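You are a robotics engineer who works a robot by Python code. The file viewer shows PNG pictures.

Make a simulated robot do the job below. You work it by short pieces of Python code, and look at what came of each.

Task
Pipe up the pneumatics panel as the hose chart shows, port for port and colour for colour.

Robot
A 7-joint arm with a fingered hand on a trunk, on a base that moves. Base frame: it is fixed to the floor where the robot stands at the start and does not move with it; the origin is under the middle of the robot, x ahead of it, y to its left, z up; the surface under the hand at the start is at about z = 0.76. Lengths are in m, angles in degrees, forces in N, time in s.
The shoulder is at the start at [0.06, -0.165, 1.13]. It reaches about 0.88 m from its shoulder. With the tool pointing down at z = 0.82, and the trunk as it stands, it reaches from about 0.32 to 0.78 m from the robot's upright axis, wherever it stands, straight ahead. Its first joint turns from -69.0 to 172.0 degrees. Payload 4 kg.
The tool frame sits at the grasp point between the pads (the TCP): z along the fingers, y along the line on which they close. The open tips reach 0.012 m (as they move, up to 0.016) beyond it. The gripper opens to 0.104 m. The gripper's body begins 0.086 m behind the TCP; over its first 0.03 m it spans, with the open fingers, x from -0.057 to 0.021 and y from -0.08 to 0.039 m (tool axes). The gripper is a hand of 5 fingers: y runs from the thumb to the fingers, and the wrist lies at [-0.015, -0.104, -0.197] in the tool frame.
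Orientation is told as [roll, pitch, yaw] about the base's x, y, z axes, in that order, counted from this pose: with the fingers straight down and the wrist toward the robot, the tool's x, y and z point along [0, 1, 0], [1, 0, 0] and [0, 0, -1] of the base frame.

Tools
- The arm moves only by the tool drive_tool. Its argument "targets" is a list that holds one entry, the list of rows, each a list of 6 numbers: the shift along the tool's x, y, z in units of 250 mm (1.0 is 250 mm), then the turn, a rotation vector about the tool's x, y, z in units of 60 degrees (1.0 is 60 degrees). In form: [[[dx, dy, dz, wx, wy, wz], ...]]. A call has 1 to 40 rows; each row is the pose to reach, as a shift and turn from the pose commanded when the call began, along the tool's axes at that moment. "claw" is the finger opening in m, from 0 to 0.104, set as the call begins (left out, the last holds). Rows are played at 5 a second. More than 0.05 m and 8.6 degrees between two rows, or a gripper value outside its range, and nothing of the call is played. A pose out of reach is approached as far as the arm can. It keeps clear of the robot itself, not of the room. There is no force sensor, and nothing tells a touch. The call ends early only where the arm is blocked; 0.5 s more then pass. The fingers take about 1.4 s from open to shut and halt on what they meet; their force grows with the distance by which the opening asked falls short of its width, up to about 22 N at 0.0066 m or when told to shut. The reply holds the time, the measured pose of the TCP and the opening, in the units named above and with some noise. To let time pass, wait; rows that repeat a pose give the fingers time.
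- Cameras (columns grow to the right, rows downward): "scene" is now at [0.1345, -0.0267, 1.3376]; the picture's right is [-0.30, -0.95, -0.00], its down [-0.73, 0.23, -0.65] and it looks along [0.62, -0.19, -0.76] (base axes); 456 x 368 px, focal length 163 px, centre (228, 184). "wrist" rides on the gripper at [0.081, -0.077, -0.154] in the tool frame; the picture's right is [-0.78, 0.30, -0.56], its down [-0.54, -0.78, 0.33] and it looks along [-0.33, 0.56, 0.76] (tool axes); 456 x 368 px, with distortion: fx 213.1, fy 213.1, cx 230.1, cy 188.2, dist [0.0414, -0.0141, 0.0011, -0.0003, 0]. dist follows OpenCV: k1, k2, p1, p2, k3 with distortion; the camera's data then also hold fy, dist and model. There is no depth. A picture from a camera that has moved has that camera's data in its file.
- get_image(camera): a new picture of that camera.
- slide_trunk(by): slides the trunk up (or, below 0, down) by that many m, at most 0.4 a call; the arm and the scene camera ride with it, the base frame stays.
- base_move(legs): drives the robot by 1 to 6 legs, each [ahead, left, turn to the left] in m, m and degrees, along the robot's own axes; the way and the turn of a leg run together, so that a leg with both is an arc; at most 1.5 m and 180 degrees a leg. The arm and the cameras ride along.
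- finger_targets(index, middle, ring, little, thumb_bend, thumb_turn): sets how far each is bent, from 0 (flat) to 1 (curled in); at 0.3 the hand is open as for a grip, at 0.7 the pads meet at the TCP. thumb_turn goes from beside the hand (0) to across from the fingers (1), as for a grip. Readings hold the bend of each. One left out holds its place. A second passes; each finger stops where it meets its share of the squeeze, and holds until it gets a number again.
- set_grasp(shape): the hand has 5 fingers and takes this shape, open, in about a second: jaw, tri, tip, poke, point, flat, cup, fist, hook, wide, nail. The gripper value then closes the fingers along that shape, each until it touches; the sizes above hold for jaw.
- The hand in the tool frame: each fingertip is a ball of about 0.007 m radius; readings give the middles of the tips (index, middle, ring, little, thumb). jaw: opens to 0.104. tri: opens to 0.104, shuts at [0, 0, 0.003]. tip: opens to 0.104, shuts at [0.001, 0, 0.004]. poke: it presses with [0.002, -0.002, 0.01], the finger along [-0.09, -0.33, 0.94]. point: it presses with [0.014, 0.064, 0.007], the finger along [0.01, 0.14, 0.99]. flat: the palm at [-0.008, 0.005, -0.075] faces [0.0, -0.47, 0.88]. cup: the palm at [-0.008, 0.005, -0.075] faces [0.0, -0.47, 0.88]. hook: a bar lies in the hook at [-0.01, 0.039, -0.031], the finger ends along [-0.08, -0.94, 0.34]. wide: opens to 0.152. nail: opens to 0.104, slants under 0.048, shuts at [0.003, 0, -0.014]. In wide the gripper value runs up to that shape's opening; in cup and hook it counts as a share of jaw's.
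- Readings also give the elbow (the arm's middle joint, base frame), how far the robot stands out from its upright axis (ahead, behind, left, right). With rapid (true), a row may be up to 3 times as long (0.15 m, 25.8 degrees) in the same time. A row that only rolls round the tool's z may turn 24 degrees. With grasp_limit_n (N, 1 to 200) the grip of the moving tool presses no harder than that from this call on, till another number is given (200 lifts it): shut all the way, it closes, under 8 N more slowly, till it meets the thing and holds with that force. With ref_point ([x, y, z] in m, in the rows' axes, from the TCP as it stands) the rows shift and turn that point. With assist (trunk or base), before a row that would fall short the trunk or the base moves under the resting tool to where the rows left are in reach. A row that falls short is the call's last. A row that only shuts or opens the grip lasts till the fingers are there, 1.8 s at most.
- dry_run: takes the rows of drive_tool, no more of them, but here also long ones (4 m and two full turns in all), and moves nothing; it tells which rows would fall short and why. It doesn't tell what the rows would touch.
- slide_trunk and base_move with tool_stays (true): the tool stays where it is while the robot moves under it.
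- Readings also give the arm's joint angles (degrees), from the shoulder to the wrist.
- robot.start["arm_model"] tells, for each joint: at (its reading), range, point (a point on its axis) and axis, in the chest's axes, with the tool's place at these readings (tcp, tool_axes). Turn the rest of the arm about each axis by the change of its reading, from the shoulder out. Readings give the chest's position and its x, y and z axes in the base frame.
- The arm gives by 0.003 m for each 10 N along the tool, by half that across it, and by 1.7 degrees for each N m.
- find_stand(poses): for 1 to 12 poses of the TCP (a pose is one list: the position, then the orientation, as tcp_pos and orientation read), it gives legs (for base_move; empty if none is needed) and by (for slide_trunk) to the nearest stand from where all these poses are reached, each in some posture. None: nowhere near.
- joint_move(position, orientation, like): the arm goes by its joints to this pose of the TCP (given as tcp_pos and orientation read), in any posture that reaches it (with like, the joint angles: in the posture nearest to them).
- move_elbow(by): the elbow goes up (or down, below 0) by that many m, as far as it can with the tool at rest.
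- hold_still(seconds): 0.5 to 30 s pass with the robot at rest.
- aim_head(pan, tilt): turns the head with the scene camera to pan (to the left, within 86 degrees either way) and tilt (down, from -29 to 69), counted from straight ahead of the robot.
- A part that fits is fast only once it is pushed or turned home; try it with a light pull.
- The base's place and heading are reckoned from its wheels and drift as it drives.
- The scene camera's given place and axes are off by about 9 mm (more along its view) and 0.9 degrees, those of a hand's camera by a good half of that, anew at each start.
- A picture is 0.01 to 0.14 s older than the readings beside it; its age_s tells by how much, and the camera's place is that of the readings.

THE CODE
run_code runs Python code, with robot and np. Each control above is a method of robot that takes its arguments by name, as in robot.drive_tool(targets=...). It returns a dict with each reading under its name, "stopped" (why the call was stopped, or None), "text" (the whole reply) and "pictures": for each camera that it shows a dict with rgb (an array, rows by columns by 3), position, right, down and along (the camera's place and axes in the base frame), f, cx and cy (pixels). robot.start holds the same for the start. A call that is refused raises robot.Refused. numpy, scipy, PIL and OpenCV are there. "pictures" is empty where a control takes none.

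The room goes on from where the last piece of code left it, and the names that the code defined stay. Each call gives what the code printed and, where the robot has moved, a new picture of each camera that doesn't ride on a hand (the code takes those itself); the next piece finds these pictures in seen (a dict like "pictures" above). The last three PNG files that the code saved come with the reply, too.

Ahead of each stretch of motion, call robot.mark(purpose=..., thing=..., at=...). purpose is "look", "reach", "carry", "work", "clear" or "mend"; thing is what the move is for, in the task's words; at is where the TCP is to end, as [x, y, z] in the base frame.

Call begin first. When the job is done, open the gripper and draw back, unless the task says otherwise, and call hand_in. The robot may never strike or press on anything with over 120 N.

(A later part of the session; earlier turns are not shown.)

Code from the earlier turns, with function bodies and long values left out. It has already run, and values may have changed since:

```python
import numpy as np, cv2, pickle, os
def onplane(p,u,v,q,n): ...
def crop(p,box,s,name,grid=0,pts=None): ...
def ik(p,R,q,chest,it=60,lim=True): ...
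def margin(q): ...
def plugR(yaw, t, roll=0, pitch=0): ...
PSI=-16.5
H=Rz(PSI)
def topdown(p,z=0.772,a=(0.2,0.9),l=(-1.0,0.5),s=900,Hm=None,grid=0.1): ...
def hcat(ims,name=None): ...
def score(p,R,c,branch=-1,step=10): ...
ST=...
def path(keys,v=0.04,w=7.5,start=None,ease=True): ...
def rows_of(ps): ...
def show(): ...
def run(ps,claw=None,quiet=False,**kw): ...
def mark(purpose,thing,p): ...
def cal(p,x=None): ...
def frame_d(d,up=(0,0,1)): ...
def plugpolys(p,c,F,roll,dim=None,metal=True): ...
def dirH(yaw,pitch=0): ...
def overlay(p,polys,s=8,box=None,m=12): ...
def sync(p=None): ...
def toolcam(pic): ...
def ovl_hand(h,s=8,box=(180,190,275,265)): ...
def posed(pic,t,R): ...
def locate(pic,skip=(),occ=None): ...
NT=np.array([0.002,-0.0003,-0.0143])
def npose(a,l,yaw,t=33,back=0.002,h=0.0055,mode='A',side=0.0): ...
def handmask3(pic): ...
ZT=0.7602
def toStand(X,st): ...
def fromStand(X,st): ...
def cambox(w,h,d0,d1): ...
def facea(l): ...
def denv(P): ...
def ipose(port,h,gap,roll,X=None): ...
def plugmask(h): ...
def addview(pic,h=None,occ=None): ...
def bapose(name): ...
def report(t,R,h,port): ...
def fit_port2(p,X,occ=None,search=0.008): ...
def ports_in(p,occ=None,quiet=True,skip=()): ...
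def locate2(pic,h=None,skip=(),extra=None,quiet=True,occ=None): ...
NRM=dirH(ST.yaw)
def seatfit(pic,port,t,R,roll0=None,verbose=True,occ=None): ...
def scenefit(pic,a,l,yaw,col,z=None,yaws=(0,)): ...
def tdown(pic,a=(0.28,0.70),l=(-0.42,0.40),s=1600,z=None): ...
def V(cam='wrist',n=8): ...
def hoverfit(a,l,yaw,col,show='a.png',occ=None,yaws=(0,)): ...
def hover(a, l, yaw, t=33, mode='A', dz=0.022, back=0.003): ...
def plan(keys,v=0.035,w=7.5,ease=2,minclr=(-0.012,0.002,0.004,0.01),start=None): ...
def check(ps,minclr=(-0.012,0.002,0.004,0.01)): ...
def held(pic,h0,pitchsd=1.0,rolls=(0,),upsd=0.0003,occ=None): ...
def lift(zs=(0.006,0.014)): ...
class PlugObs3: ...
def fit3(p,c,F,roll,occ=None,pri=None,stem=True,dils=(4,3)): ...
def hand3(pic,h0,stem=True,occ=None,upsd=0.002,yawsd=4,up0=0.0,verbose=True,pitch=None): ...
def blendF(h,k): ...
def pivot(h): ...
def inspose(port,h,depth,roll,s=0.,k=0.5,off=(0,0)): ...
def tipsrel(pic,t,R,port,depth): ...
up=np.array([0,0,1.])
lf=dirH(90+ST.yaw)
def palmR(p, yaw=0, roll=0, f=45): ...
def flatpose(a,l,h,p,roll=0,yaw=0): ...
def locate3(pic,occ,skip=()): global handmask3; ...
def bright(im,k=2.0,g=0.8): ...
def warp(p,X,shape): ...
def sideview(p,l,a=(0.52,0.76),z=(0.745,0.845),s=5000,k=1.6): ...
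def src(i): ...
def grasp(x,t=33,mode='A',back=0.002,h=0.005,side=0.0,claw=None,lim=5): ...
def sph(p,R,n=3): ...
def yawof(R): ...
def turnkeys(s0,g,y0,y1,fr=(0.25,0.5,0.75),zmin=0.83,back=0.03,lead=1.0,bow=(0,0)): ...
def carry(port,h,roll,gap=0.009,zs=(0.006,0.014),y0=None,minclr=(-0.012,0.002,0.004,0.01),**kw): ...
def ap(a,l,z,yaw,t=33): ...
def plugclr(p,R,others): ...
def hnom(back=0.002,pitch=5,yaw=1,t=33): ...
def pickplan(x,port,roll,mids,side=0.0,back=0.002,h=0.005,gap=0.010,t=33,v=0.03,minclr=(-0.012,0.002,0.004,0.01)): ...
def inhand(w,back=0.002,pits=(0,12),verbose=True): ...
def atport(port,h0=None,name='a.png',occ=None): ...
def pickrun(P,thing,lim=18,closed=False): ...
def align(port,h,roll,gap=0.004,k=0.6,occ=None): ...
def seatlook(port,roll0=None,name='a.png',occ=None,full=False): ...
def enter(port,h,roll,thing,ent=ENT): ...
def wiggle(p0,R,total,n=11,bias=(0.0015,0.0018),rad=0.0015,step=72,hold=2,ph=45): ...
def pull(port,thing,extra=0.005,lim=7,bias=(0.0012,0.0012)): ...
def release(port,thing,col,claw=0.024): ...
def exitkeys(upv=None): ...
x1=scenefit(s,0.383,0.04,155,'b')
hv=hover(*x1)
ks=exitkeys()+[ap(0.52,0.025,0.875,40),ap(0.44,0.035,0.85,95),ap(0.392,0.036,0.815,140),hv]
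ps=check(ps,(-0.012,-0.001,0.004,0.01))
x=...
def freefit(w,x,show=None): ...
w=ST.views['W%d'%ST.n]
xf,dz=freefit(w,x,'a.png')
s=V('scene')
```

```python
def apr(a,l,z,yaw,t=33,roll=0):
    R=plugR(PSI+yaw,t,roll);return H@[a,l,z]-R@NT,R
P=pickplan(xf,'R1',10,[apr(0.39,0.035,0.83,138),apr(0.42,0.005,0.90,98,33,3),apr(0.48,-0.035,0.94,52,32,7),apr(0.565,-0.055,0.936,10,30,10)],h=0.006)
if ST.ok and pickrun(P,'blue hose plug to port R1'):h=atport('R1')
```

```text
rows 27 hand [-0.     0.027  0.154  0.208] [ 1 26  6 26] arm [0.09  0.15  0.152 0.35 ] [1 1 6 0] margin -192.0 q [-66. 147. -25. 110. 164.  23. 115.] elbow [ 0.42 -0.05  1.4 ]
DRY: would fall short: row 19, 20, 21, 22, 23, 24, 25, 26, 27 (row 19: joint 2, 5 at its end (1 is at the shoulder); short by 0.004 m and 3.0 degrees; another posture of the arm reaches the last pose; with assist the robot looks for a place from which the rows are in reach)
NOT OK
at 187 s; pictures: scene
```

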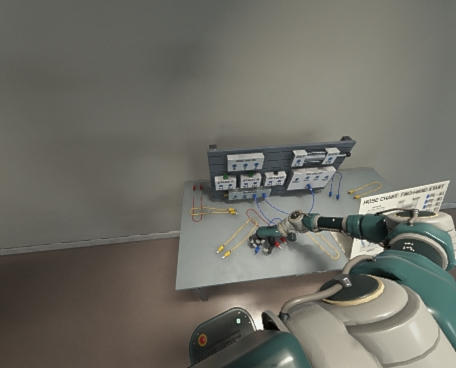

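```python
def simq(ps,q=None):
    q=ST.q.copy() if q is None else q;Q=[];mg=999;dq=0
    for p,R in ps:
        q2,e=ik(p,R,q,ST.ch);dq=max(dq,np.abs(q2-q).max());q=q2;Q.append(q);m=margin(q);m[3]=99;mg=min(mg,m.min() if e<1e-3 else -e*1000)
    return np.array(Q),mg,dq
g=npose(*xf,h=0.006);pre=[g,(g[0]+[0,0,0.014],g[1])];end=ipose('R1',hnom(),0.01,10)
res=[]
for r1 in(0,-10,-20,-30):
  for t1 in(33,23,13):
    for z1 in(0.86,0.89):
        mids=[apr(0.39,0.035,0.825,138,(33+t1)/2,r1*0.6),apr(0.43,0.015,z1,100,t1,r1),apr(0.49,-0.03,0.925,52,(32+t1)/2,r1*0.4),apr(0.565,-0.055,0.934,10,30,7)]
        ps=pre+path(mids+[end],v=0.03,w=7.9,ease=2,start=pre[-1]);Q,mg,dq=simq(ps)
        d=robot.dry_run(targets=[rows_of(ps)])['text'].split('\n')[0]
        print(r1,t1,z1,len(ps),round(mg),round(dq),Q[-1].round(),'ok' if 'every row' in d else d[:40])
```

```text
0 33 0.86 25 19 25 [  8.  24.   5. 103.  -9. -95. 110.] ok
0 33 0.89 25 -149 83 [ 17.  -4.  30. 103. 147.  84. -99.] ok
0 23 0.86 25 17 9 [ 27.  63. -46. 103.  27. -89. 153.] ok
0 23 0.89 25 8 20 [ 54.  69. -82. 103.  35. -82. 164.] ok
0 13 0.86 25 -1 43 [  79.   68. -113.  103.   41.  -76.  172.] ok
0 13 0.89 25 -1 67 [  79.   67. -113.  103.   41.  -76.  172.] ok
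-10 33 0.86 25 21 17 [ 15.   1.  25. 103. -29. -87.  86.] ok
-10 33 0.89 25 -115 55 [  19.   -7.   33.  103.  145.   82. -102.] ok
-10 23 0.86 25 22 21 [ 10.  12.  15. 103. -20. -92.  97.] ok
-10 23 0.89 25 16 29 [ 12.   7.  20. 103. -25. -90.  92.] ok
-10 13 0.86 26 19 22 [  8.  26.   4. 103.  -8. -96. 111.] ok
-10 13 0.89 26 17 26 [  8.  25.   5. 103.  -9. -96. 111.] ok
-20 33 0.86 26 12 18 [ 21. -10.  37. 103. -38. -79.  74.] ok
-20 33 0.89 26 -83 60 [  18.   -6.   32.  103.  145.   82. -101.] ok
-20 23 0.86 26 17 17 [ 18.  -6.  32. 103. -35. -82.  79.] ok
-20 23 0.89 26 14 20 [ 20.  -8.  35. 103. -37. -81.  76.] ok
-20 13 0.86 27 21 19 [ 15.  -1.  27. 103. -31. -86.  84.] ok
-20 13 0.89 27 17 22 [ 15.  -1.  27. 103. -31. -86.  84.] ok
-30 33 0.86 27 4 21 [ 28. -17.  47. 103. -44. -73.  67.] ok
-30 33 0.89 27 -57 42 [ 17.  -3.  29. 103. 147.  84. -98.] ok
-30 23 0.86 27 5 15 [ 27. -16.  45. 103. -43. -74.  68.] ok
-30 23 0.89 27 4 16 [ 28. -17.  47. 103. -44. -72.  66.] ok
-30 13 0.86 28 6 17 [ 25. -15.  43. 103. -42. -75.  69.] ok
-30 13 0.89 28 6 17 [ 25. -15.  43. 103. -42. -75.  69.] ok
at 187 s; pictures: scene
```

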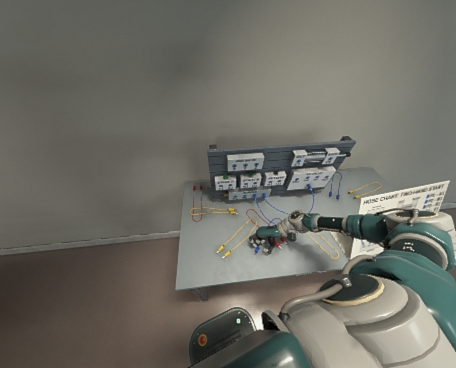

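```python
r1,t1,z1=-5,26,0.86
mids=[apr(0.39,0.035,0.825,138,(33+t1)/2,r1*0.6),apr(0.43,0.015,z1,100,t1,r1),apr(0.49,-0.03,0.925,52,(32+t1)/2,r1*0.4),apr(0.565,-0.055,0.934,10,30,7)]
P=pickplan(xf,'R1',10,mids,h=0.006)
if ST.ok and ST.qend[5]<0 and pickrun(P,'blue hose plug to port R1'):h=atport('R1')
```

```text
rows 27 hand [-0.     0.027  0.159  0.208] [ 1 26  5 26] arm [0.09  0.08  0.154 0.268] [ 1 26  3 26] margin 19.0 q [  8.  23.   7. 103. -11. -95. 108.] elbow [ 0.21 -0.05  0.99]
closed to 0.0101
lifted 0.0088
t 195.8 tcpH [ 0.6092 -0.0552  0.9161] err mm [2.3 0.9 1. ] deg [-0.21 -0.07 -0.04] open 0.008 q [  8.  21.   8. 103. -12. -95. 106.] elbowH [ 0.205 -0.043  0.99 ] chest [0.0633, 0.1883, 1.2999] stopped None
   tips [0.0031, 0.0102, -0.0136] [0.0024, -0.0133, -0.0149] arm clr [0.174 0.081 0.29  0.27 ]
in hand: c mm [ 2.8 -1.2  0.7] yaw,pitch,roll [ 2.4 16.1 -9.6] sd up,pitch 0.4 0.5 rms 2.7 tip [30.4  1.2  8.9] px [206.6 206.5]
loc {'B2': 0.3, 'R1': 0.4, 'R2': 0.4, 'V14': 0.3, 'V4': 0.3, 'V12': 0.1, 'P2': 0.2, 'b3a': 3.5, 'b3b': 0.4, 'y4a': 0.4, 'y4b': 0.3} camdata-loc [0.5 0.2 1.1]
tip-port (in,left,up) mm [-9.4  0.7  6.5] yaw,pitch [-0.6 11.1]
at 196 s; pictures: scene, a.png
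```

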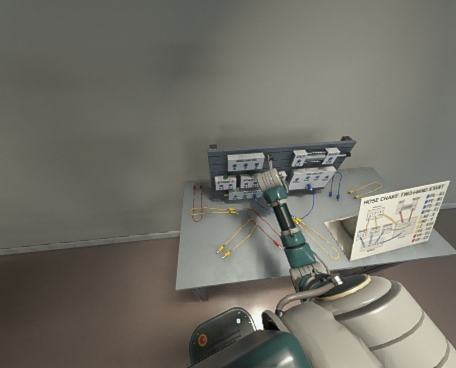

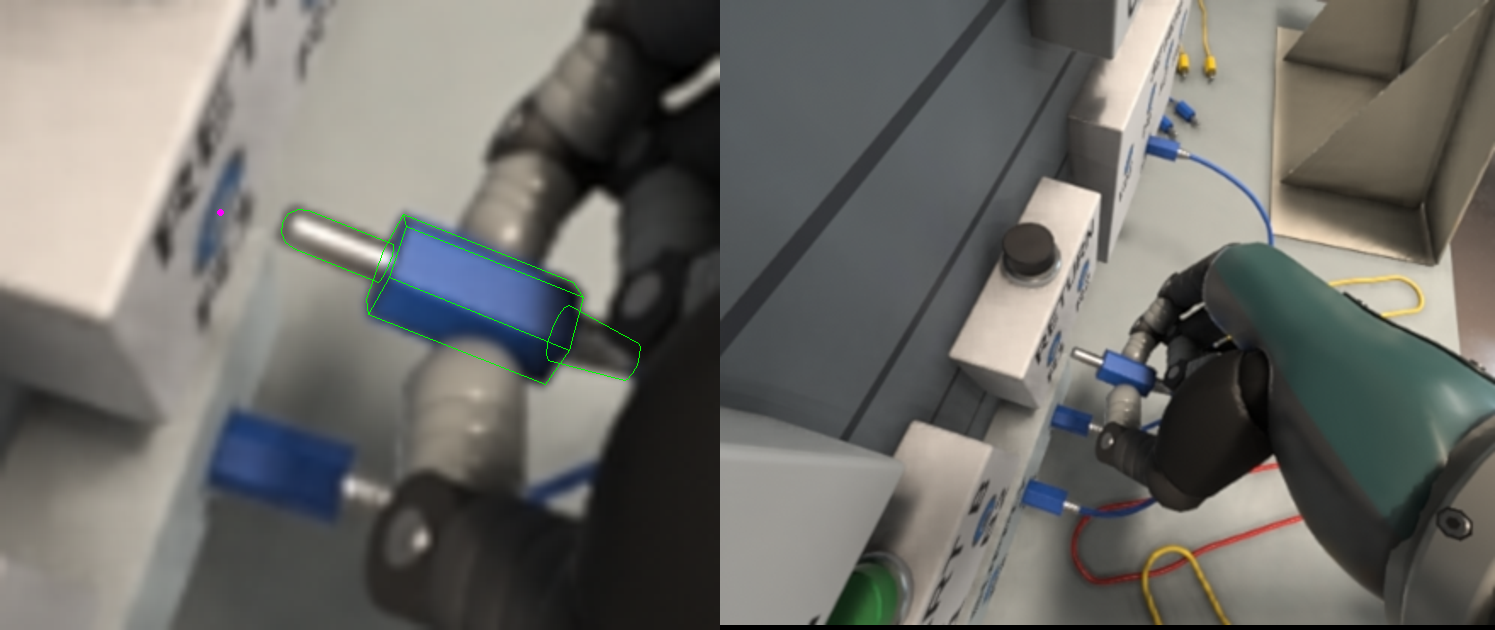

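```python
def home(port,occ=None,bias=(0.0015,0.0018)):
    xs_,e=ST.xs,ST.e
    tot=0.0151-xs_[0]+0.0075;n=max(6,int(round(tot/0.0014)))
    run(wiggle(ST.cp.copy(),ST.cR,tot,n=n,bias=bias,hold=1),quiet=True);xs_,e=seatlook(port,xs_[4],occ=occ)
    print('overshoot',round((ST.cp-ST.loc[0])@NRM*1000,1))
    return xs_,e
def seat(port,h,roll,col,aligned=False,occ=None,k=0.6):
    nm={'b':'blue','y':'yellow','r':'red'}[col]
    if not aligned:
        h=align(port,h,roll,k=k,occ=occ)
        if h is None:return False
    e=report(ST.cp,ST.cR,h,port)
    if np.hypot(e[1],e[2])>0.0035 or e[0]>-0.001:print('OFF AXIS');return False
    res=enter(port,h,roll,'push the %s plug into %s'%(nm,port))
    if res is None:return False
    xs_,e=res
    if xs_[0]<0.0035 or abs(e[1])>0.003 or abs(e[2])>0.0035 or e[0]>0.003:print('ENTRY DOUBTFUL');return False
    xs_,e=home(port,occ)
    if xs_[0]<0.0145 or e[0]>0.006:print('NOT HOME');return False
    xs_,e=pull(port,'check the %s plug in %s with a light pull'%(nm,port))
    print('pull load mm',round((ST.loc[0]-ST.cp)@NRM*1000,1))
    return xs_[0]>0.0143
ok=seat('R1',h,10,'b');print(ok)
s=V('scene');tdown(s,a=(0.25,0.72),l=(-0.3,0.42),s=1400).save('b.png')
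```

```text
rows 5 hand [0.155 0.016 0.247 0.2  ] [4 4 0 4] arm [0.174 0.071 0.289 0.26 ] [0 3 3 3] margin 20.0 q [  9.  21.   8. 101. -12. -95. 106.] elbow [ 0.21 -0.04  0.99]
in hand: c mm [ 2.7 -1.1  1. ] yaw,pitch,roll [ 2.7 16.6 -9.8] sd up,pitch 0.4 0.5 rms 2.7 tip [30.2  1.4  9.4] px [206.6 206.5]
loc {'B2': 0.3, 'R1': 0.3, 'R2': 0.5, 'V14': 0.3, 'V4': 0.2, 'V2': 0.1, 'P2': 0.0, 'b3a': 7.3, 'b3b': 0.5, 'y4a': 1.7, 'y4b': 0.7} camdata-loc [-1.1  1.   0.9]
tip-port (in,left,up) mm [-4.7  0.6  0. ] yaw,pitch [ 0.2 10.4]
tip-port (in,left,up) mm [-4.7  0.6  0. ] yaw,pitch [ 0.2 10.4]
rows 7 hand [0.155 0.011 0.249 0.194] [2 1 0 1] arm [0.173 0.065 0.288 0.254] [5 2 1 2] margin 20.0 q [  8.  21.   8. 101. -13. -88. 109.] elbow [ 0.2  -0.04  0.99]
t 199.1 tcpH [ 0.6262 -0.0578  0.9144] err mm [ 1.8 -2.2 -0.4] deg [-0.1  0.2 -0.4] open 0.0067 q [  8.  20.   9. 102. -14. -89. 109.] elbowH [ 0.205 -0.037  0.988] chest [0.0633, 0.1882, 1.2999] stopped None
   tips [0.0043, 0.0103, -0.0133] [0.0006, -0.0127, -0.0167] arm clr [0.173 0.078 0.293 0.267]
loc {'B2': 0.3, 'R2': 0.4, 'V14': 0.2, 'V4': 0.2, 'V2': 0.0, 'V12': 0.1, 'P2': 0.3, 'b3a': 4.1, 'b3b': 0.5, 'y4a': 0.6, 'y4b': 0.6} camdata-loc [0.4 0.3 0.7]
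R1 depth mm 6.0 side -0.1 yaw,pitch,roll [  1.   -0.4 -11.2] rms 2.3
tips rel plug centre (ahead,left,up) mm [-1.5  0.3 -0.2]
loc {'B2': 0.1, 'R2': 0.4, 'V14': 23.2, 'V2': 0.1, 'V12': 0.1, 'b3a': 5.4, 'b3b': 0.2, 'y4a': 2.9, 'y4b': 0.3} camdata-loc [0.9 0.2 0.5]
R1 depth mm 15.3 side -0.1 yaw,pitch,roll [  0.9  -0.4 -13.2] rms 2.2
tips rel plug centre (ahead,left,up) mm [-0.8  0.4 -1. ]
overshoot 6.1
loc {'B2': 0.2, 'R2': 0.5, 'V14': 0.4, 'V2': 0.2, 'P2': 0.2, 'b3a': 1.9, 'b3b': 0.2, 'y4a': 0.9, 'y4b': 0.4} camdata-loc [-0.7 -0.6  0.7]
R1 depth mm 15.3 side 0.4 yaw,pitch,roll [ -0.2   1.1 -11.5] rms 2.3
tips rel plug centre (ahead,left,up) mm [-3.   1.5 -0.9]
pull load mm 2.1
True
at 204 s; pictures: scene, a.png, b.png
```

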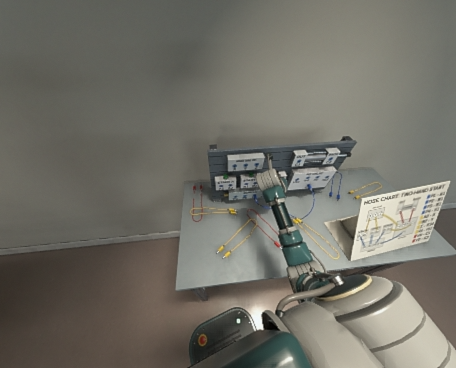

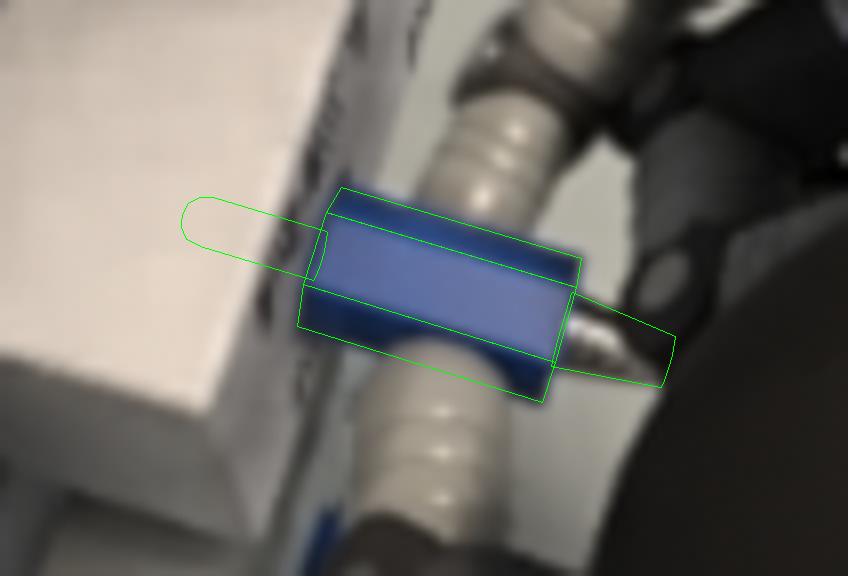

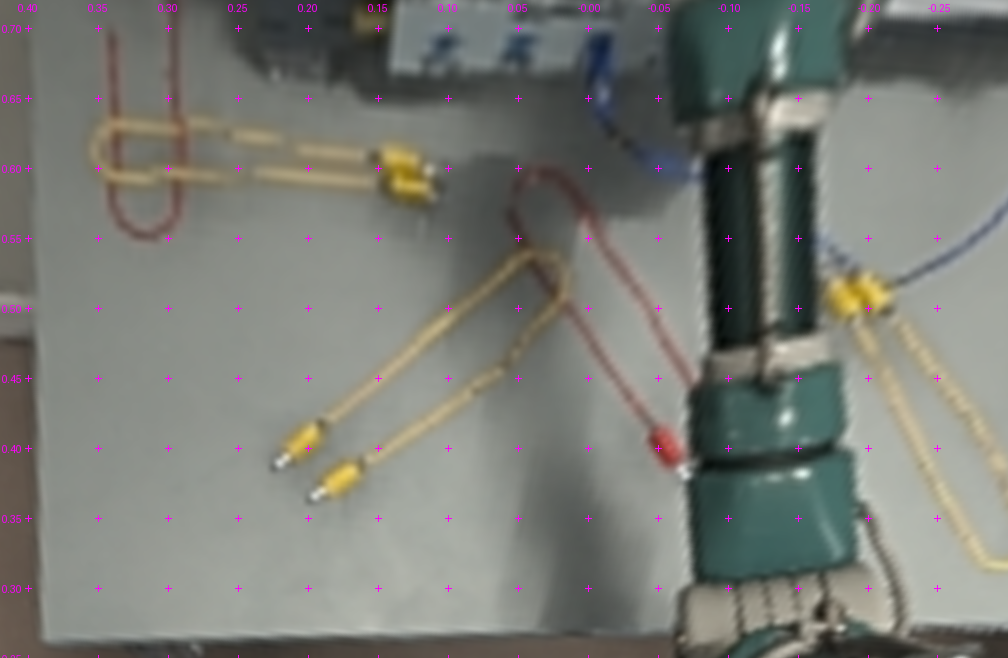

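```python
ST.moved|={'b3a'}
release('R1','blue plug in R1','b')
hv=ap(0.468,-0.203,0.80,28)
ks=exitkeys()+[apr(0.50,-0.13,0.945,12,33,6),apr(0.465,-0.195,0.86,24,33,1),hv]
ps=path(ks[:1],v=0.007,ease=False);ps+=path(ks[1:],v=0.035,w=7.9,ease=2,start=ps[-1])
ps=check(ps,(-0.012,-0.001,0.004,0.01))
if ST.ok:
    run(ps[:3],quiet=True);mark('reach','yellow hose by its plug',ap(0.468,-0.203,0.765,28)[0])
    r=run(ps[3:],claw=0.018);w=V();sync(w);s=V('scene')
    hcat([crop(w,(0,0,456,368),2,None),topdown(cal(w),ST.zp,(0.42,0.58),(-0.28,-0.12),4600,grid=0.02)],'a.png')
    tdown(s,a=(0.25,0.72),l=(-0.42,0.25),s=1400).save('b.png')
```

```text
rows 15 hand [0.033 0.002 0.079 0.201] [14  0 10  0] arm [0.124 0.073 0.128 0.262] [13  0 13  0] margin 20.0 q [-32.  26.  26.  97.   5. -35.  88.] elbow [ 0.01 -0.13  1.03]
t 209.0 tcpH [ 0.4726 -0.2013  0.7884] err mm [-0.9 -0.9  1.5] deg [-0.1  0.4 -0.4] open 0.0182 q [-32.  25.  26.  98.   6. -36.  87.] elbowH [ 0.011 -0.128  1.031] chest [0.0598, 0.1871, 1.3003] stopped None
   tips [0.0037, 0.0155, -0.0142] [0.0026, -0.0169, -0.0151] arm clr [0.129 0.248 0.128 0.454]
at 209 s; pictures: scene, a.png, b.png
```

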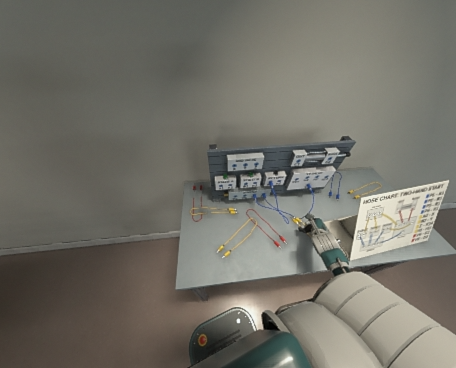

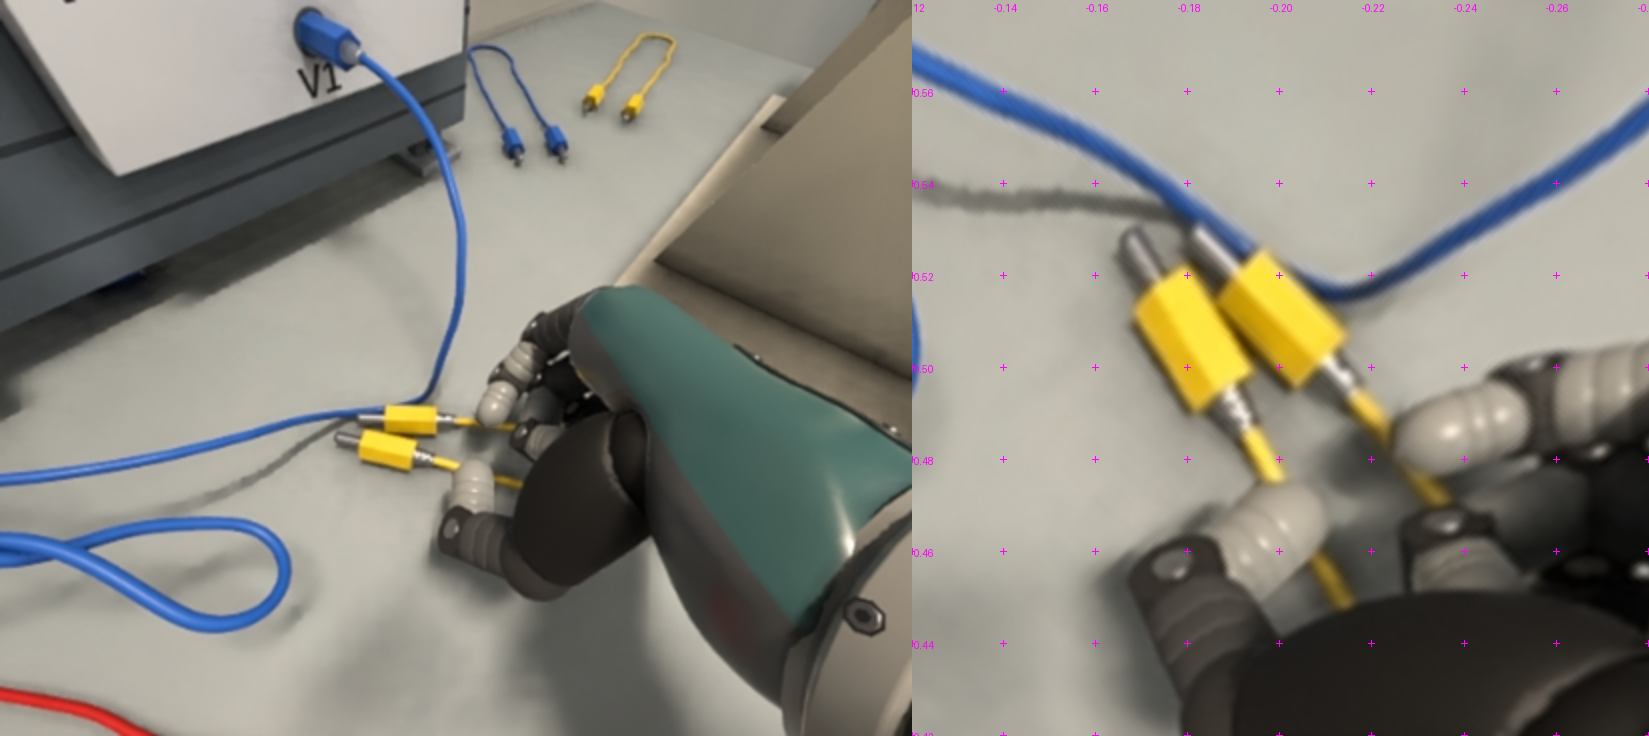

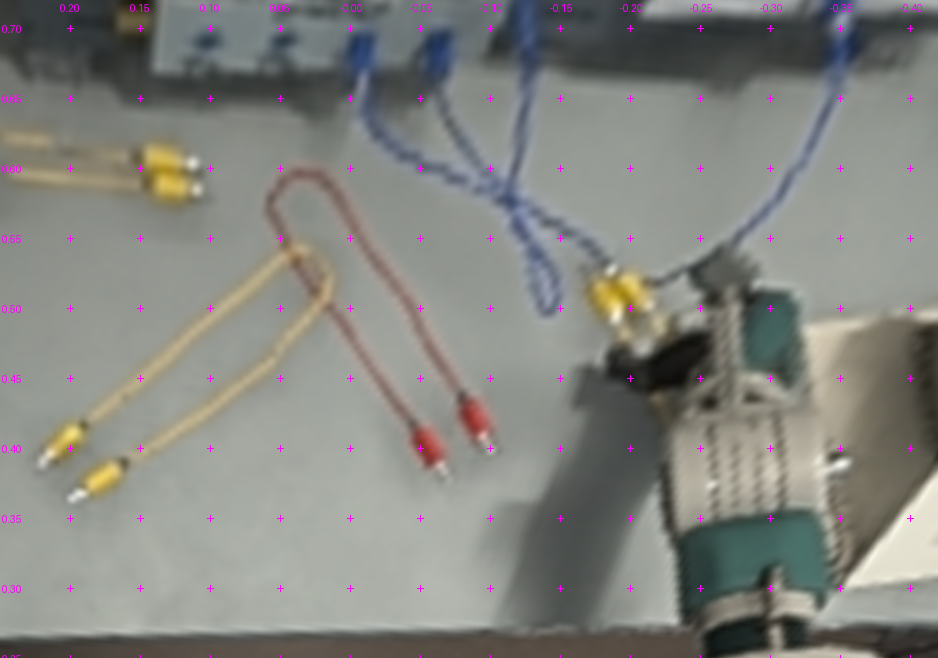

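```python
xa=hoverfit(0.506,-0.181,27,'y',show=None);xb=hoverfit(0.511,-0.200,41,'y',show=None)
pz=H.T@(H@[xa[0],xa[1],0]-dirH(xa[2]+1)*0.039);yy=xa[2]+1
g=ap(pz[0],pz[1],ZT+0.0048,yy);print(pz,plugclr(*g,[xa,xb]))
run(path([(g[0]+[0,0,0.01],g[1]),g],v=0.011,ease=1),quiet=True)
r=run([g]*4,claw=0.0,grasp_limit_n=8)
w=V();crop(w,(170,160,300,290),6,'a.png')
```

```text
hover fit [ 0.5056 -0.1815 31.8633 -8.2037] rms 11.1
hover fit [  0.5114  -0.202   42.9839 -20.1161] rms 16.7
[ 0.4728 -0.2027  0.    ] [(21, np.float64(15.2)), (20, np.float64(0.8))]
t 212.4 tcpH [ 0.4812 -0.2025  0.7556] err mm [ 3.1 -2.8  3.7] deg [-0.36 -0.36  0.24] open 0.0002 q [-30.  28.  22.  88.   8. -26.  84.] elbowH [ 0.028 -0.135  1.032] chest [0.0591, 0.1879, 1.2996] stopped None
   tips [0.008, 0.0046, -0.0133] [0.0044, -0.0098, -0.0153] arm clr [0.092 0.24  0.111 0.45 ]
at 212 s; pictures: scene, a.png
```

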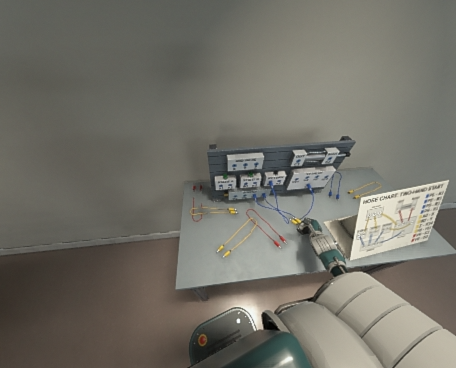

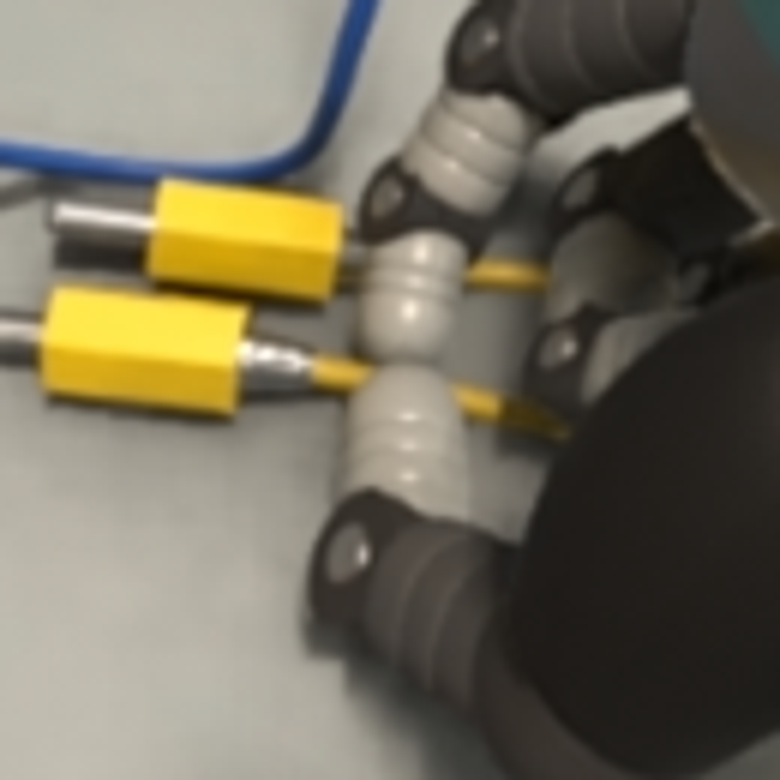

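```python
sync(w)
c0=H.T@(ST.cp+ST.cR@NT);print(c0)
d_=H.T@dirH(yy);l_=H.T@dirH(yy+90)
def sw(f,lft,yaw,h=0.0045):
    c=c0+d_*f+l_*lft;return ap(c[0],c[1],ZT+h,yaw)
ks=[sw(0,0.006,yy,0.006),sw(0,0.014,yy-2,0.0055),sw(0.003,0.023,yy-6),sw(0.008,0.032,yy-11),sw(0.013,0.041,yy-16),sw(0.018,0.049,yy-21),sw(0.021,0.053,yy-24),sw(0.022,0.052,yy-26,0.012),sw(0.03,0.046,yy-28,0.024),sw(0.034,0.044,yy-29,0.028),sw(0.034,0.044,yy-29,0.028)]
ps=check(ks)
if ST.ok:
    mark('work','part the two yellow plugs',ks[6][0])
    r=run(ps,claw=0.026,grasp_limit_n=5);w=V();sync(w)
    hcat([crop(w,(0,0,456,368),2,None),topdown(cal(w),ST.zp,(0.42,0.58),(-0.26,-0.10),4600,grid=0.02)],'a.png')
```

```text
[ 0.4737 -0.2043  0.7662]
rows 11 hand [-0.002  0.129  0.095  0.337] [2 9 0 0] arm [0.089 0.186 0.115 0.412] [6 9 0 9] margin 22.0 q [-13.  -1.  32.  99. -27. -51.  95.] elbow [0.05 0.03 0.96]
t 215.5 tcpH [ 0.4865 -0.1485  0.7747] err mm [ 2.   0.2 -0.4] deg [0.19 0.21 0.14] open 0.0266 q [-19.  12.  20. 100. -25. -57. 111.] elbowH [ 0.041 -0.038  0.981] chest [0.0614, 0.1886, 1.3006] stopped None
   tips [0.0012, 0.0203, -0.0144] [0.0025, -0.0205, -0.0152] arm clr [0.114 0.187 0.226 0.413]
at 216 s; pictures: scene, a.png
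```

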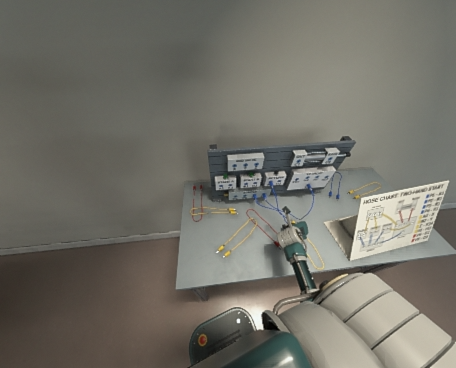

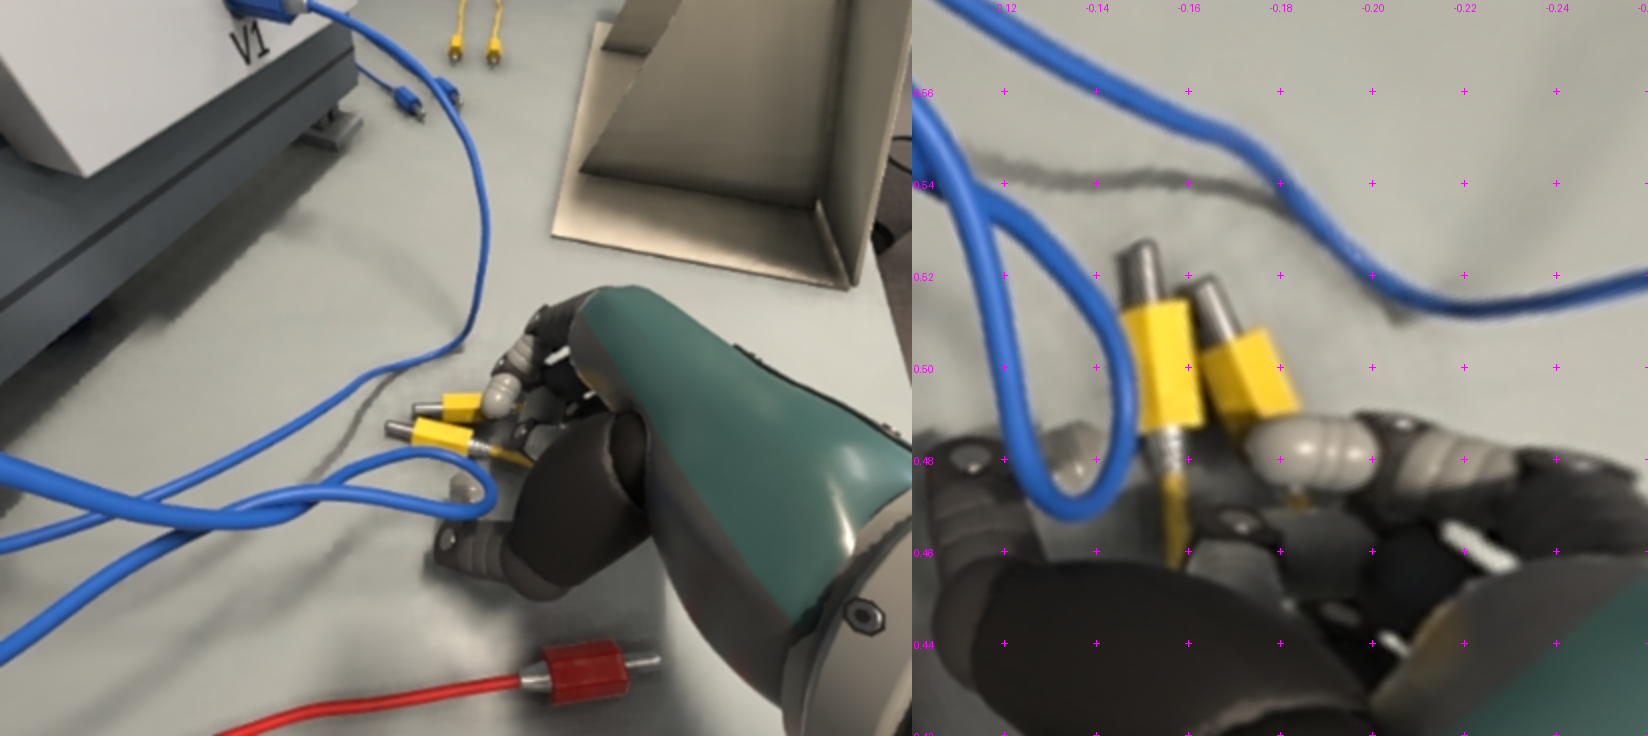

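```python
IX=np.array([0.001,0.031,-0.0137])
def ixp(a,l,h,yaw,roll=6,t=33):
    R=plugR(PSI+yaw,t,roll);return H@[a,l,ZT+h]-R@IX,R
ks=[ixp(0.477,-0.1685,0.024,5,3),ixp(0.4755,-0.168,0.016,6),ixp(0.475,-0.168,0.010,6),ixp(0.475,-0.170,0.008,6),ixp(0.476,-0.178,0.0075,6),ixp(0.477,-0.188,0.007,6),ixp(0.478,-0.198,0.007,6),ixp(0.479,-0.206,0.007,6),ixp(0.479,-0.208,0.008,6),ixp(0.479,-0.206,0.018,6,4)]
hv=hover(0.501,-0.155,5)
ks+=[(hv[0]*0.45+ks[-1][0]*0.55+[0,0,0.006],hv[1]),hv,hv,hv]
ps=check(ks)
if ST.ok:
    mark('work','part the two yellow plugs',ks[8][0])
    run(ps[:10],claw=0.048,quiet=True);mark('reach','yellow hose plug',npose(0.501,-0.155,5)[0])
    r=run(ps[10:],claw=0.026);w=V();sync(w)
    hcat([crop(w,(0,0,456,368),2,None),topdown(cal(w),ST.zp,(0.42,0.58),(-0.26,-0.10),4600,grid=0.02)],'a.png')
```

```text
rows 14 hand [0.002 0.112 0.132 0.325] [ 5 11  8 11] arm [0.106 0.169 0.178 0.395] [ 5 11  8 11] margin 35.0 q [-17.  13.  20.  97. -24. -57. 110.] elbow [ 0.06 -0.04  0.98]
t 220.2 tcpH [ 0.5058 -0.1505  0.7759] err mm [ 2.   0.5 -0.2] deg [-0.1  -0.01  0.  ] open 0.0266 q [-16.  13.  20.  97. -24. -57. 109.] elbowH [ 0.057 -0.041  0.976] chest [0.0613, 0.1886, 1.2992] stopped None
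   tips [0.0019, 0.0186, -0.014] [0.0019, -0.0214, -0.015] arm clr [0.114 0.169 0.22  0.395]
at 220 s; pictures: scene, a.png
```

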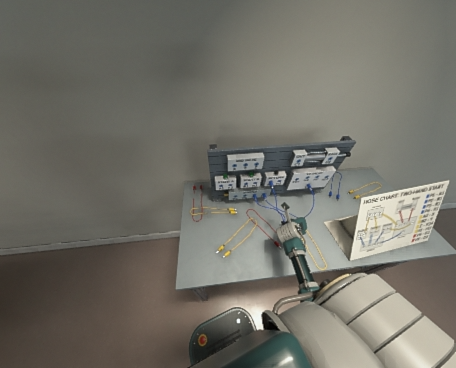

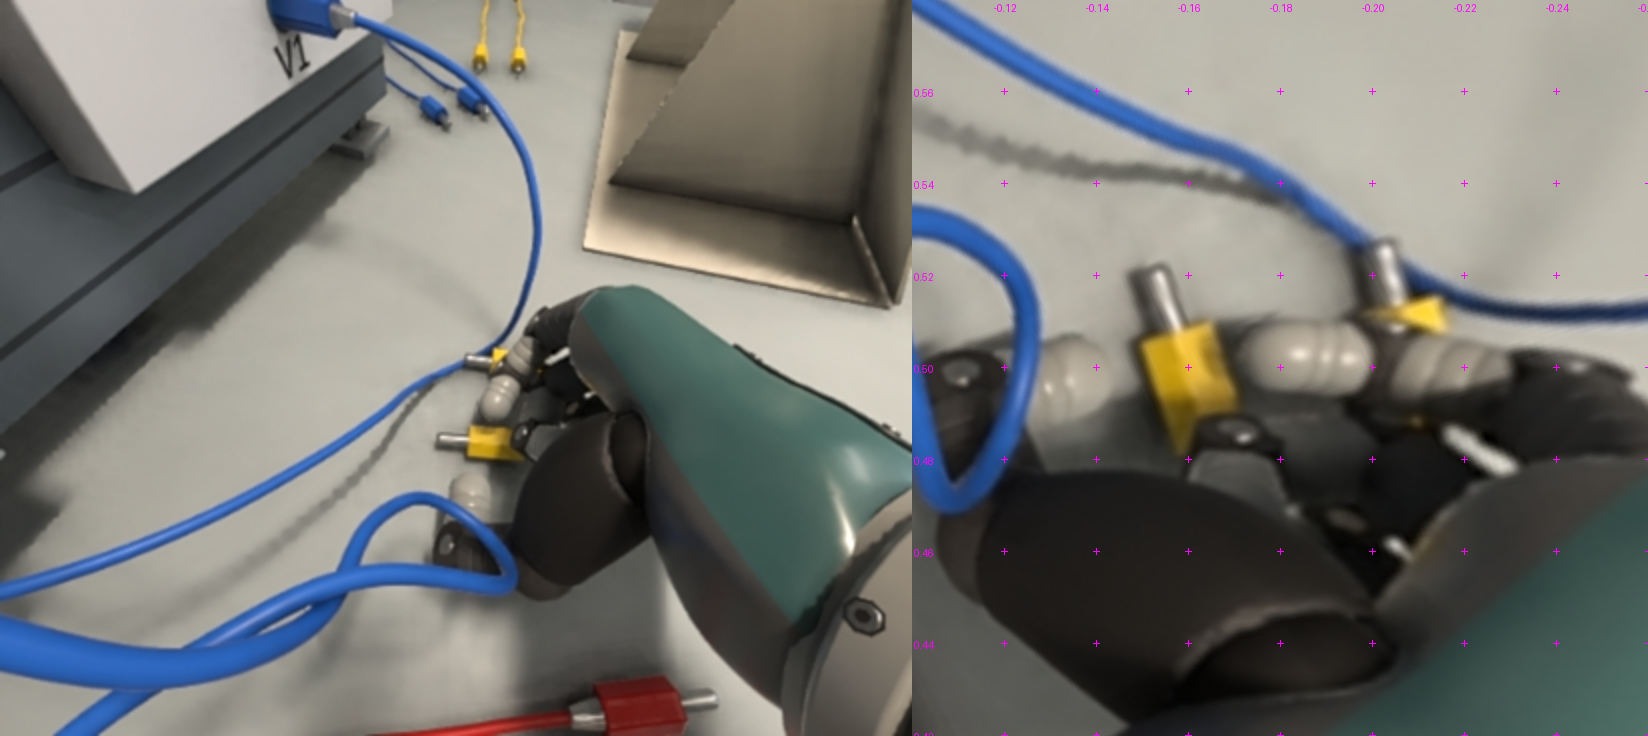

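```python
tc=toolcam(w)
def onx(u,v,x):return onplane(tc,u,v,[x,0,0],np.array([1.,0,0]))
print(w['r']['fingertips'])
print('thumb pin',onx(223.5,273,0.011),'outer',onx(226,291,0.002),'index dip',onx(253,181,0.008),'pip',onx(270,160,0.011))
print('thumb outline',[onx(u,v,0.002).round(4) for u,v in((226,291),(240,293),(256,295),(272,300))])
x=hoverfit(0.495,-0.161,17,'y',show='a.png')
xf,dz=freefit(w,x)
hN=hnom(pitch=14)
for ro in(10,15,20,25,30,35):print(ro,[sph(*inspose('R2',hN,d,ro,s_,k),2) for d,s_,k in((-0.002,0,0.6),(0.017,1,1))],int(score(*inspose('R2',hN,0.015,ro,1,1),ST.ch)[0]))
```

```text
[[0.0019, 0.0186, -0.014], [-0.0078, -0.0036, -0.0469], [-0.0253, -0.0071, -0.0549], [-0.0362, -0.0075, -0.0617], [0.0019, -0.0214, -0.015]]
thumb pin [ 0.011  -0.0467 -0.0258] outer [ 0.002  -0.0545 -0.0201] index dip [ 0.008  0.035 -0.022] pip [ 0.011   0.0454 -0.0435]
thumb outline [array([ 0.002 , -0.0545, -0.0201]), array([ 0.002 , -0.0552, -0.0359]), array([ 0.002 , -0.0556, -0.0508]), array([ 0.002 , -0.0573, -0.0635])]
hover fit [  0.4959  -0.1615  19.0882 -16.8801] rms 6.5
free [ 0.4972 -0.1664  0.7549] dz -11.0 yaw 18.8 pitch -0.4 roll 39 rms 4.4
10 [[(8, np.float64(-3.3)), (9, np.float64(26.1))], [(8, np.float64(-0.4)), (6, np.float64(9.4))]] 32
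15 [[(8, np.float64(-0.2)), (6, np.float64(27.5))], [(8, np.float64(3.0)), (6, np.float64(9.4))]] 33
20 [[(8, np.float64(3.0)), (6, np.float64(27.4))], [(8, np.float64(6.4)), (6, np.float64(9.3))]] 34
25 [[(8, np.float64(6.2)), (6, np.float64(27.4))], [(8, np.float64(9.2)), (6, np.float64(9.2))]] 36
30 [[(8, np.float64(9.5)), (18, np.float64(23.6))], [(6, np.float64(9.1)), (8, np.float64(9.2))]] 39
35 [[(8, np.float64(12.7)), (18, np.float64(19.1))], [(6, np.float64(9.0)), (8, np.float64(9.2))]] 41
at 220 s; pictures: a.png
```

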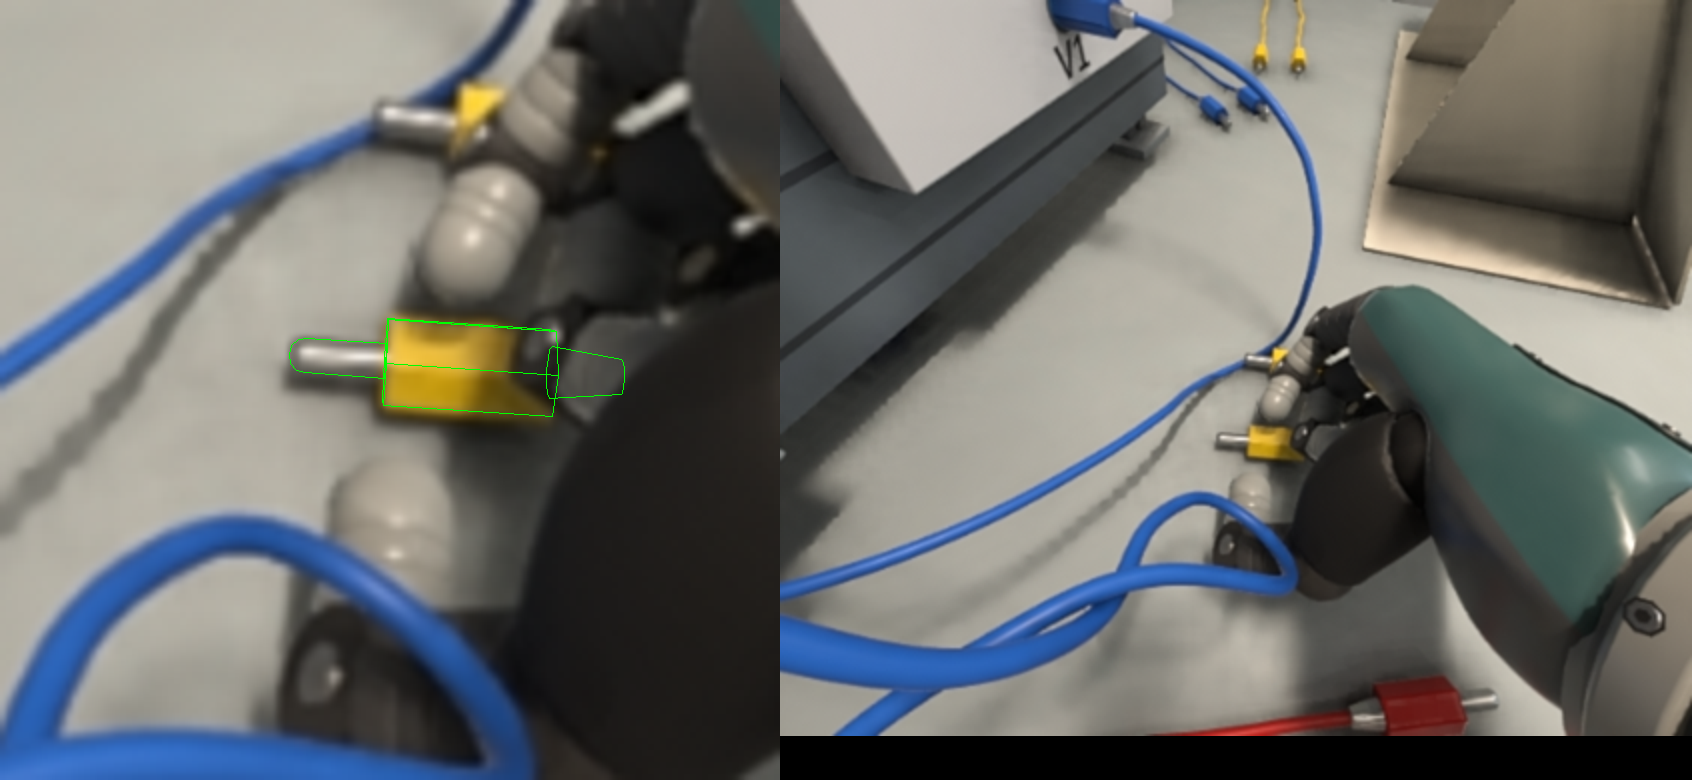

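```python
def pickplan(x,port,roll,mids,side=0.0,back=0.002,h=0.005,gap=0.008,t=33,v=0.03,minclr=(-0.012,0.002,0.004,0.01),k=0.6):
    g=npose(*x,t=t,back=back,h=h,side=side);ST.t=t;ST.mode='A'
    P=dict(g=g,down=path([(g[0]+[0,0,0.009],g[1]),g],v=0.009,ease=1),up=[(g[0]+[0,0,z],g[1]) for z in(0.006,0.014)],port=port,roll=roll,back=back)
    P['end']=inspose(port,hnom(back+0.001,14,0),-gap,roll,0,k) if isinstance(port,str) else port
    P['carry']=path(list(mids)+[P['end']],v=v,w=7.9,ease=2,start=P['up'][-1])
    check(P['down'][-2:]+P['up']+P['carry'],minclr);return P
x=np.array([0.4959,-0.1615,17])
print(plugclr(*npose(*x,side=0.001),[(0.50,-0.209,12)]))
P=pickplan(x,'R2',28,[apr(0.485,-0.172,0.84,14,33,4),apr(0.50,-0.155,0.915,7,31,17),apr(0.565,-0.108,0.928,2,29,27)],side=0.001)
if ST.ok and pickrun(P,'yellow hose plug to port R2'):h=atport('R2')
```

```text
[(1, np.float64(2.1))]
rows 17 hand [-0.001  0.01   0.115  0.205] [ 1 16  7 16] arm [0.089 0.088 0.173 0.266] [ 1 15  8 15] margin 25.0 q [  5.  31.  17.  98.  16. -90. 107.] elbow [ 0.2  -0.1   1.01]
closed to 0.0107
lifted 0.0103
t 227.7 tcpH [ 0.6105 -0.0969  0.9137] err mm [ 1.8 -2.9  0.9] deg [-0.    0.   -0.04] open 0.0081 q [  4.  32.  17.  99.  17. -90. 108.] elbowH [ 0.2   -0.104  1.016] chest [0.0624, 0.1877, 1.2996] stopped None
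   tips [0.0036, 0.0097, -0.0134] [0.0036, -0.0143, -0.0151] arm clr [0.201 0.088 0.203 0.267]
in hand: c mm [ 1.   0.8 -0.4] yaw,pitch,roll [ 4.5 10.7 -5.8] sd up,pitch 0.5 0.5 rms 3.9 tip [29.8  5.   5.6] px [205.7 212.6]
loc {'R2': 0.3, 'V14': 0.2, 'V4': 0.1, 'P2': 0.1} camdata-loc [-0.8  0.4  0.1]
tip-port (in,left,up) mm [-8.   2.2  1.5] yaw,pitch [1.5 6.7]
at 228 s; pictures: scene, a.png
```

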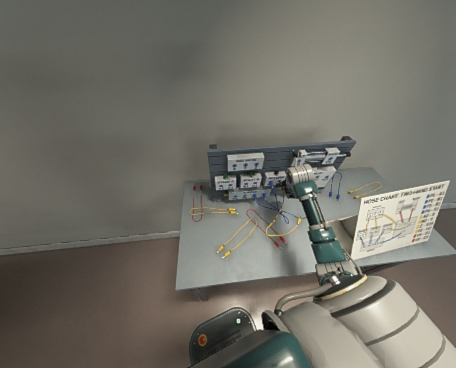

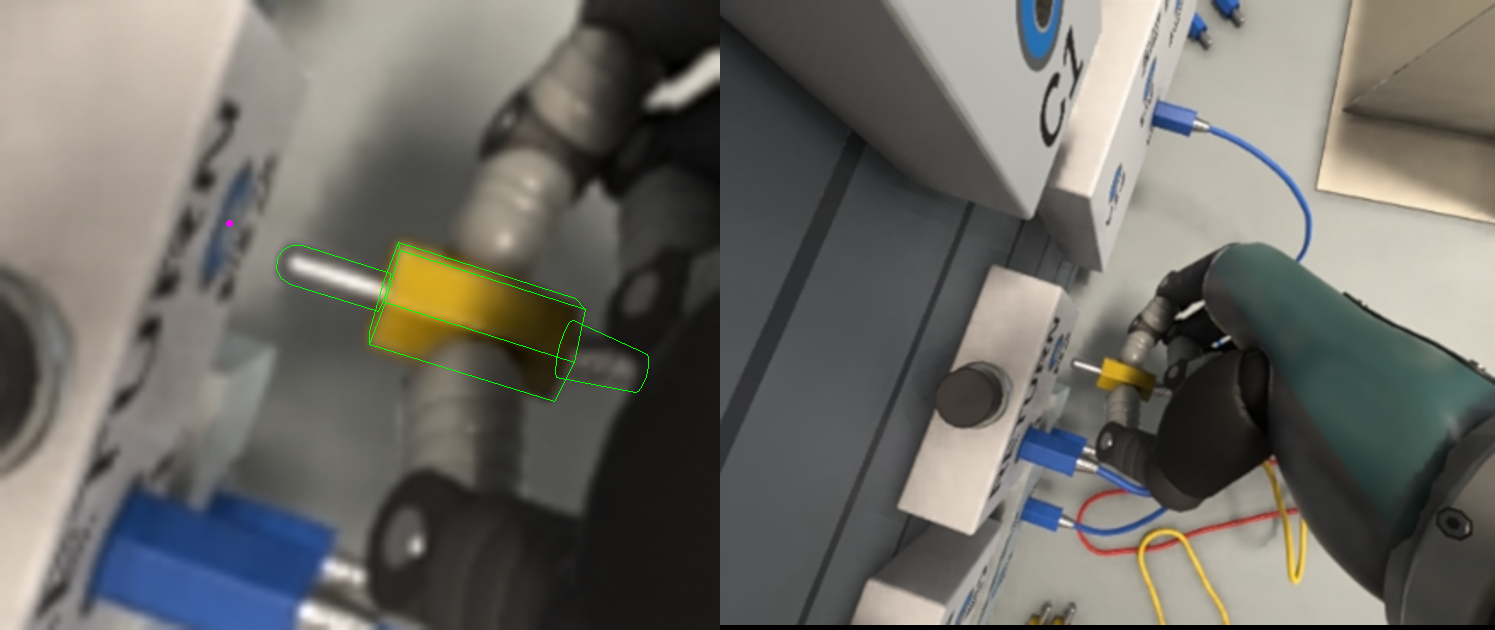

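```python
ENT=((-0.005,0,0.6),(-0.003,0,0.6),(-0.001,0,0.6),(0.0015,0,0.6),(0.0035,0.05,0.65),(0.005,0.45,0.8),(0.0065,0.85,0.95),(0.008,1,1))
def enter(port,h,roll,thing,ent=None,occ=None):
    ks=[inspose(port,h,d,roll,s,k) for d,s,k in (ent or ENT)]
    ps=check(ks+[ks[-1]],minclr=(-0.012,0.0,0.004,0.01))
    if not ST.ok:return None
    mark('work',thing,inspose(port,h,0.0151,roll,1,1)[0])
    run(ps,claw=0.0,grasp_limit_n=22,quiet=True)
    return seatlook(port,occ=occ)
def seat(port,h,roll,col,occ=None,k=0.6):
    nm={'b':'blue','y':'yellow','r':'red'}[col]
    e=report(ST.cp,ST.cR,h,port)
    if np.hypot(e[1],e[2])>0.0045:
        h=align(port,h,roll,gap=0.0055,k=k,occ=occ)
        if h is None:return False
        e=report(ST.cp,ST.cR,h,port)
    if np.hypot(e[1],e[2])>0.0045 or e[0]>-0.001:print('OFF AXIS');return False
    res=enter(port,h,roll,'push the %s plug into %s'%(nm,port),[z for z in ENT if z[0]>e[0]+0.001],occ)
    if res is None:return False
    return finish(port,col,occ)
def finish(port,col,occ=None):
    nm={'b':'blue','y':'yellow','r':'red'}[col];xs_,e=ST.xs,ST.e
    if xs_[0]<0.0035 or abs(e[1])>0.003 or abs(e[2])>0.0035 or e[0]>0.003:print('ENTRY DOUBTFUL');return False
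    xs_,e=home(port,occ)
    if xs_[0]<0.0145 or e[0]>0.006:print('NOT HOME');return False
    xs_,e=pull(port,'check the %s plug in %s with a light pull'%(nm,port))
    print('pull load mm',round((ST.loc[0]-ST.cp)@NRM*1000,1))
    return xs_[0]>0.0143
ok=seat('R2',h,28,'y');print(ok)
s=V('scene');tdown(s,a=(0.25,0.72),l=(-0.42,0.3),s=1400).save('b.png')
```

```text
tip-port (in,left,up) mm [-8.   2.2  1.5] yaw,pitch [1.5 6.7]
rows 9 hand [0.146 0.009 0.196 0.196] [4 4 0 4] arm [0.197 0.079 0.204 0.256] [7 4 7 4] margin 26.0 q [  5.  30.  17.  98.  14. -85. 110.] elbow [ 0.2  -0.1   1.01]
loc {'V14': 0.0, 'V4': 0.0, 'P2': 0.1} camdata-loc [ 0.5 -0.5 -0. ]
R2 depth mm -0.2 side 8.2 yaw,pitch,roll [26.2  1.9 54.1] rms 9.4
tips rel plug centre (ahead,left,up) mm [ 0.3 -2.8 -2.6]
ENTRY DOUBTFUL
False
at 230 s; pictures: scene, a.png, b.png
```

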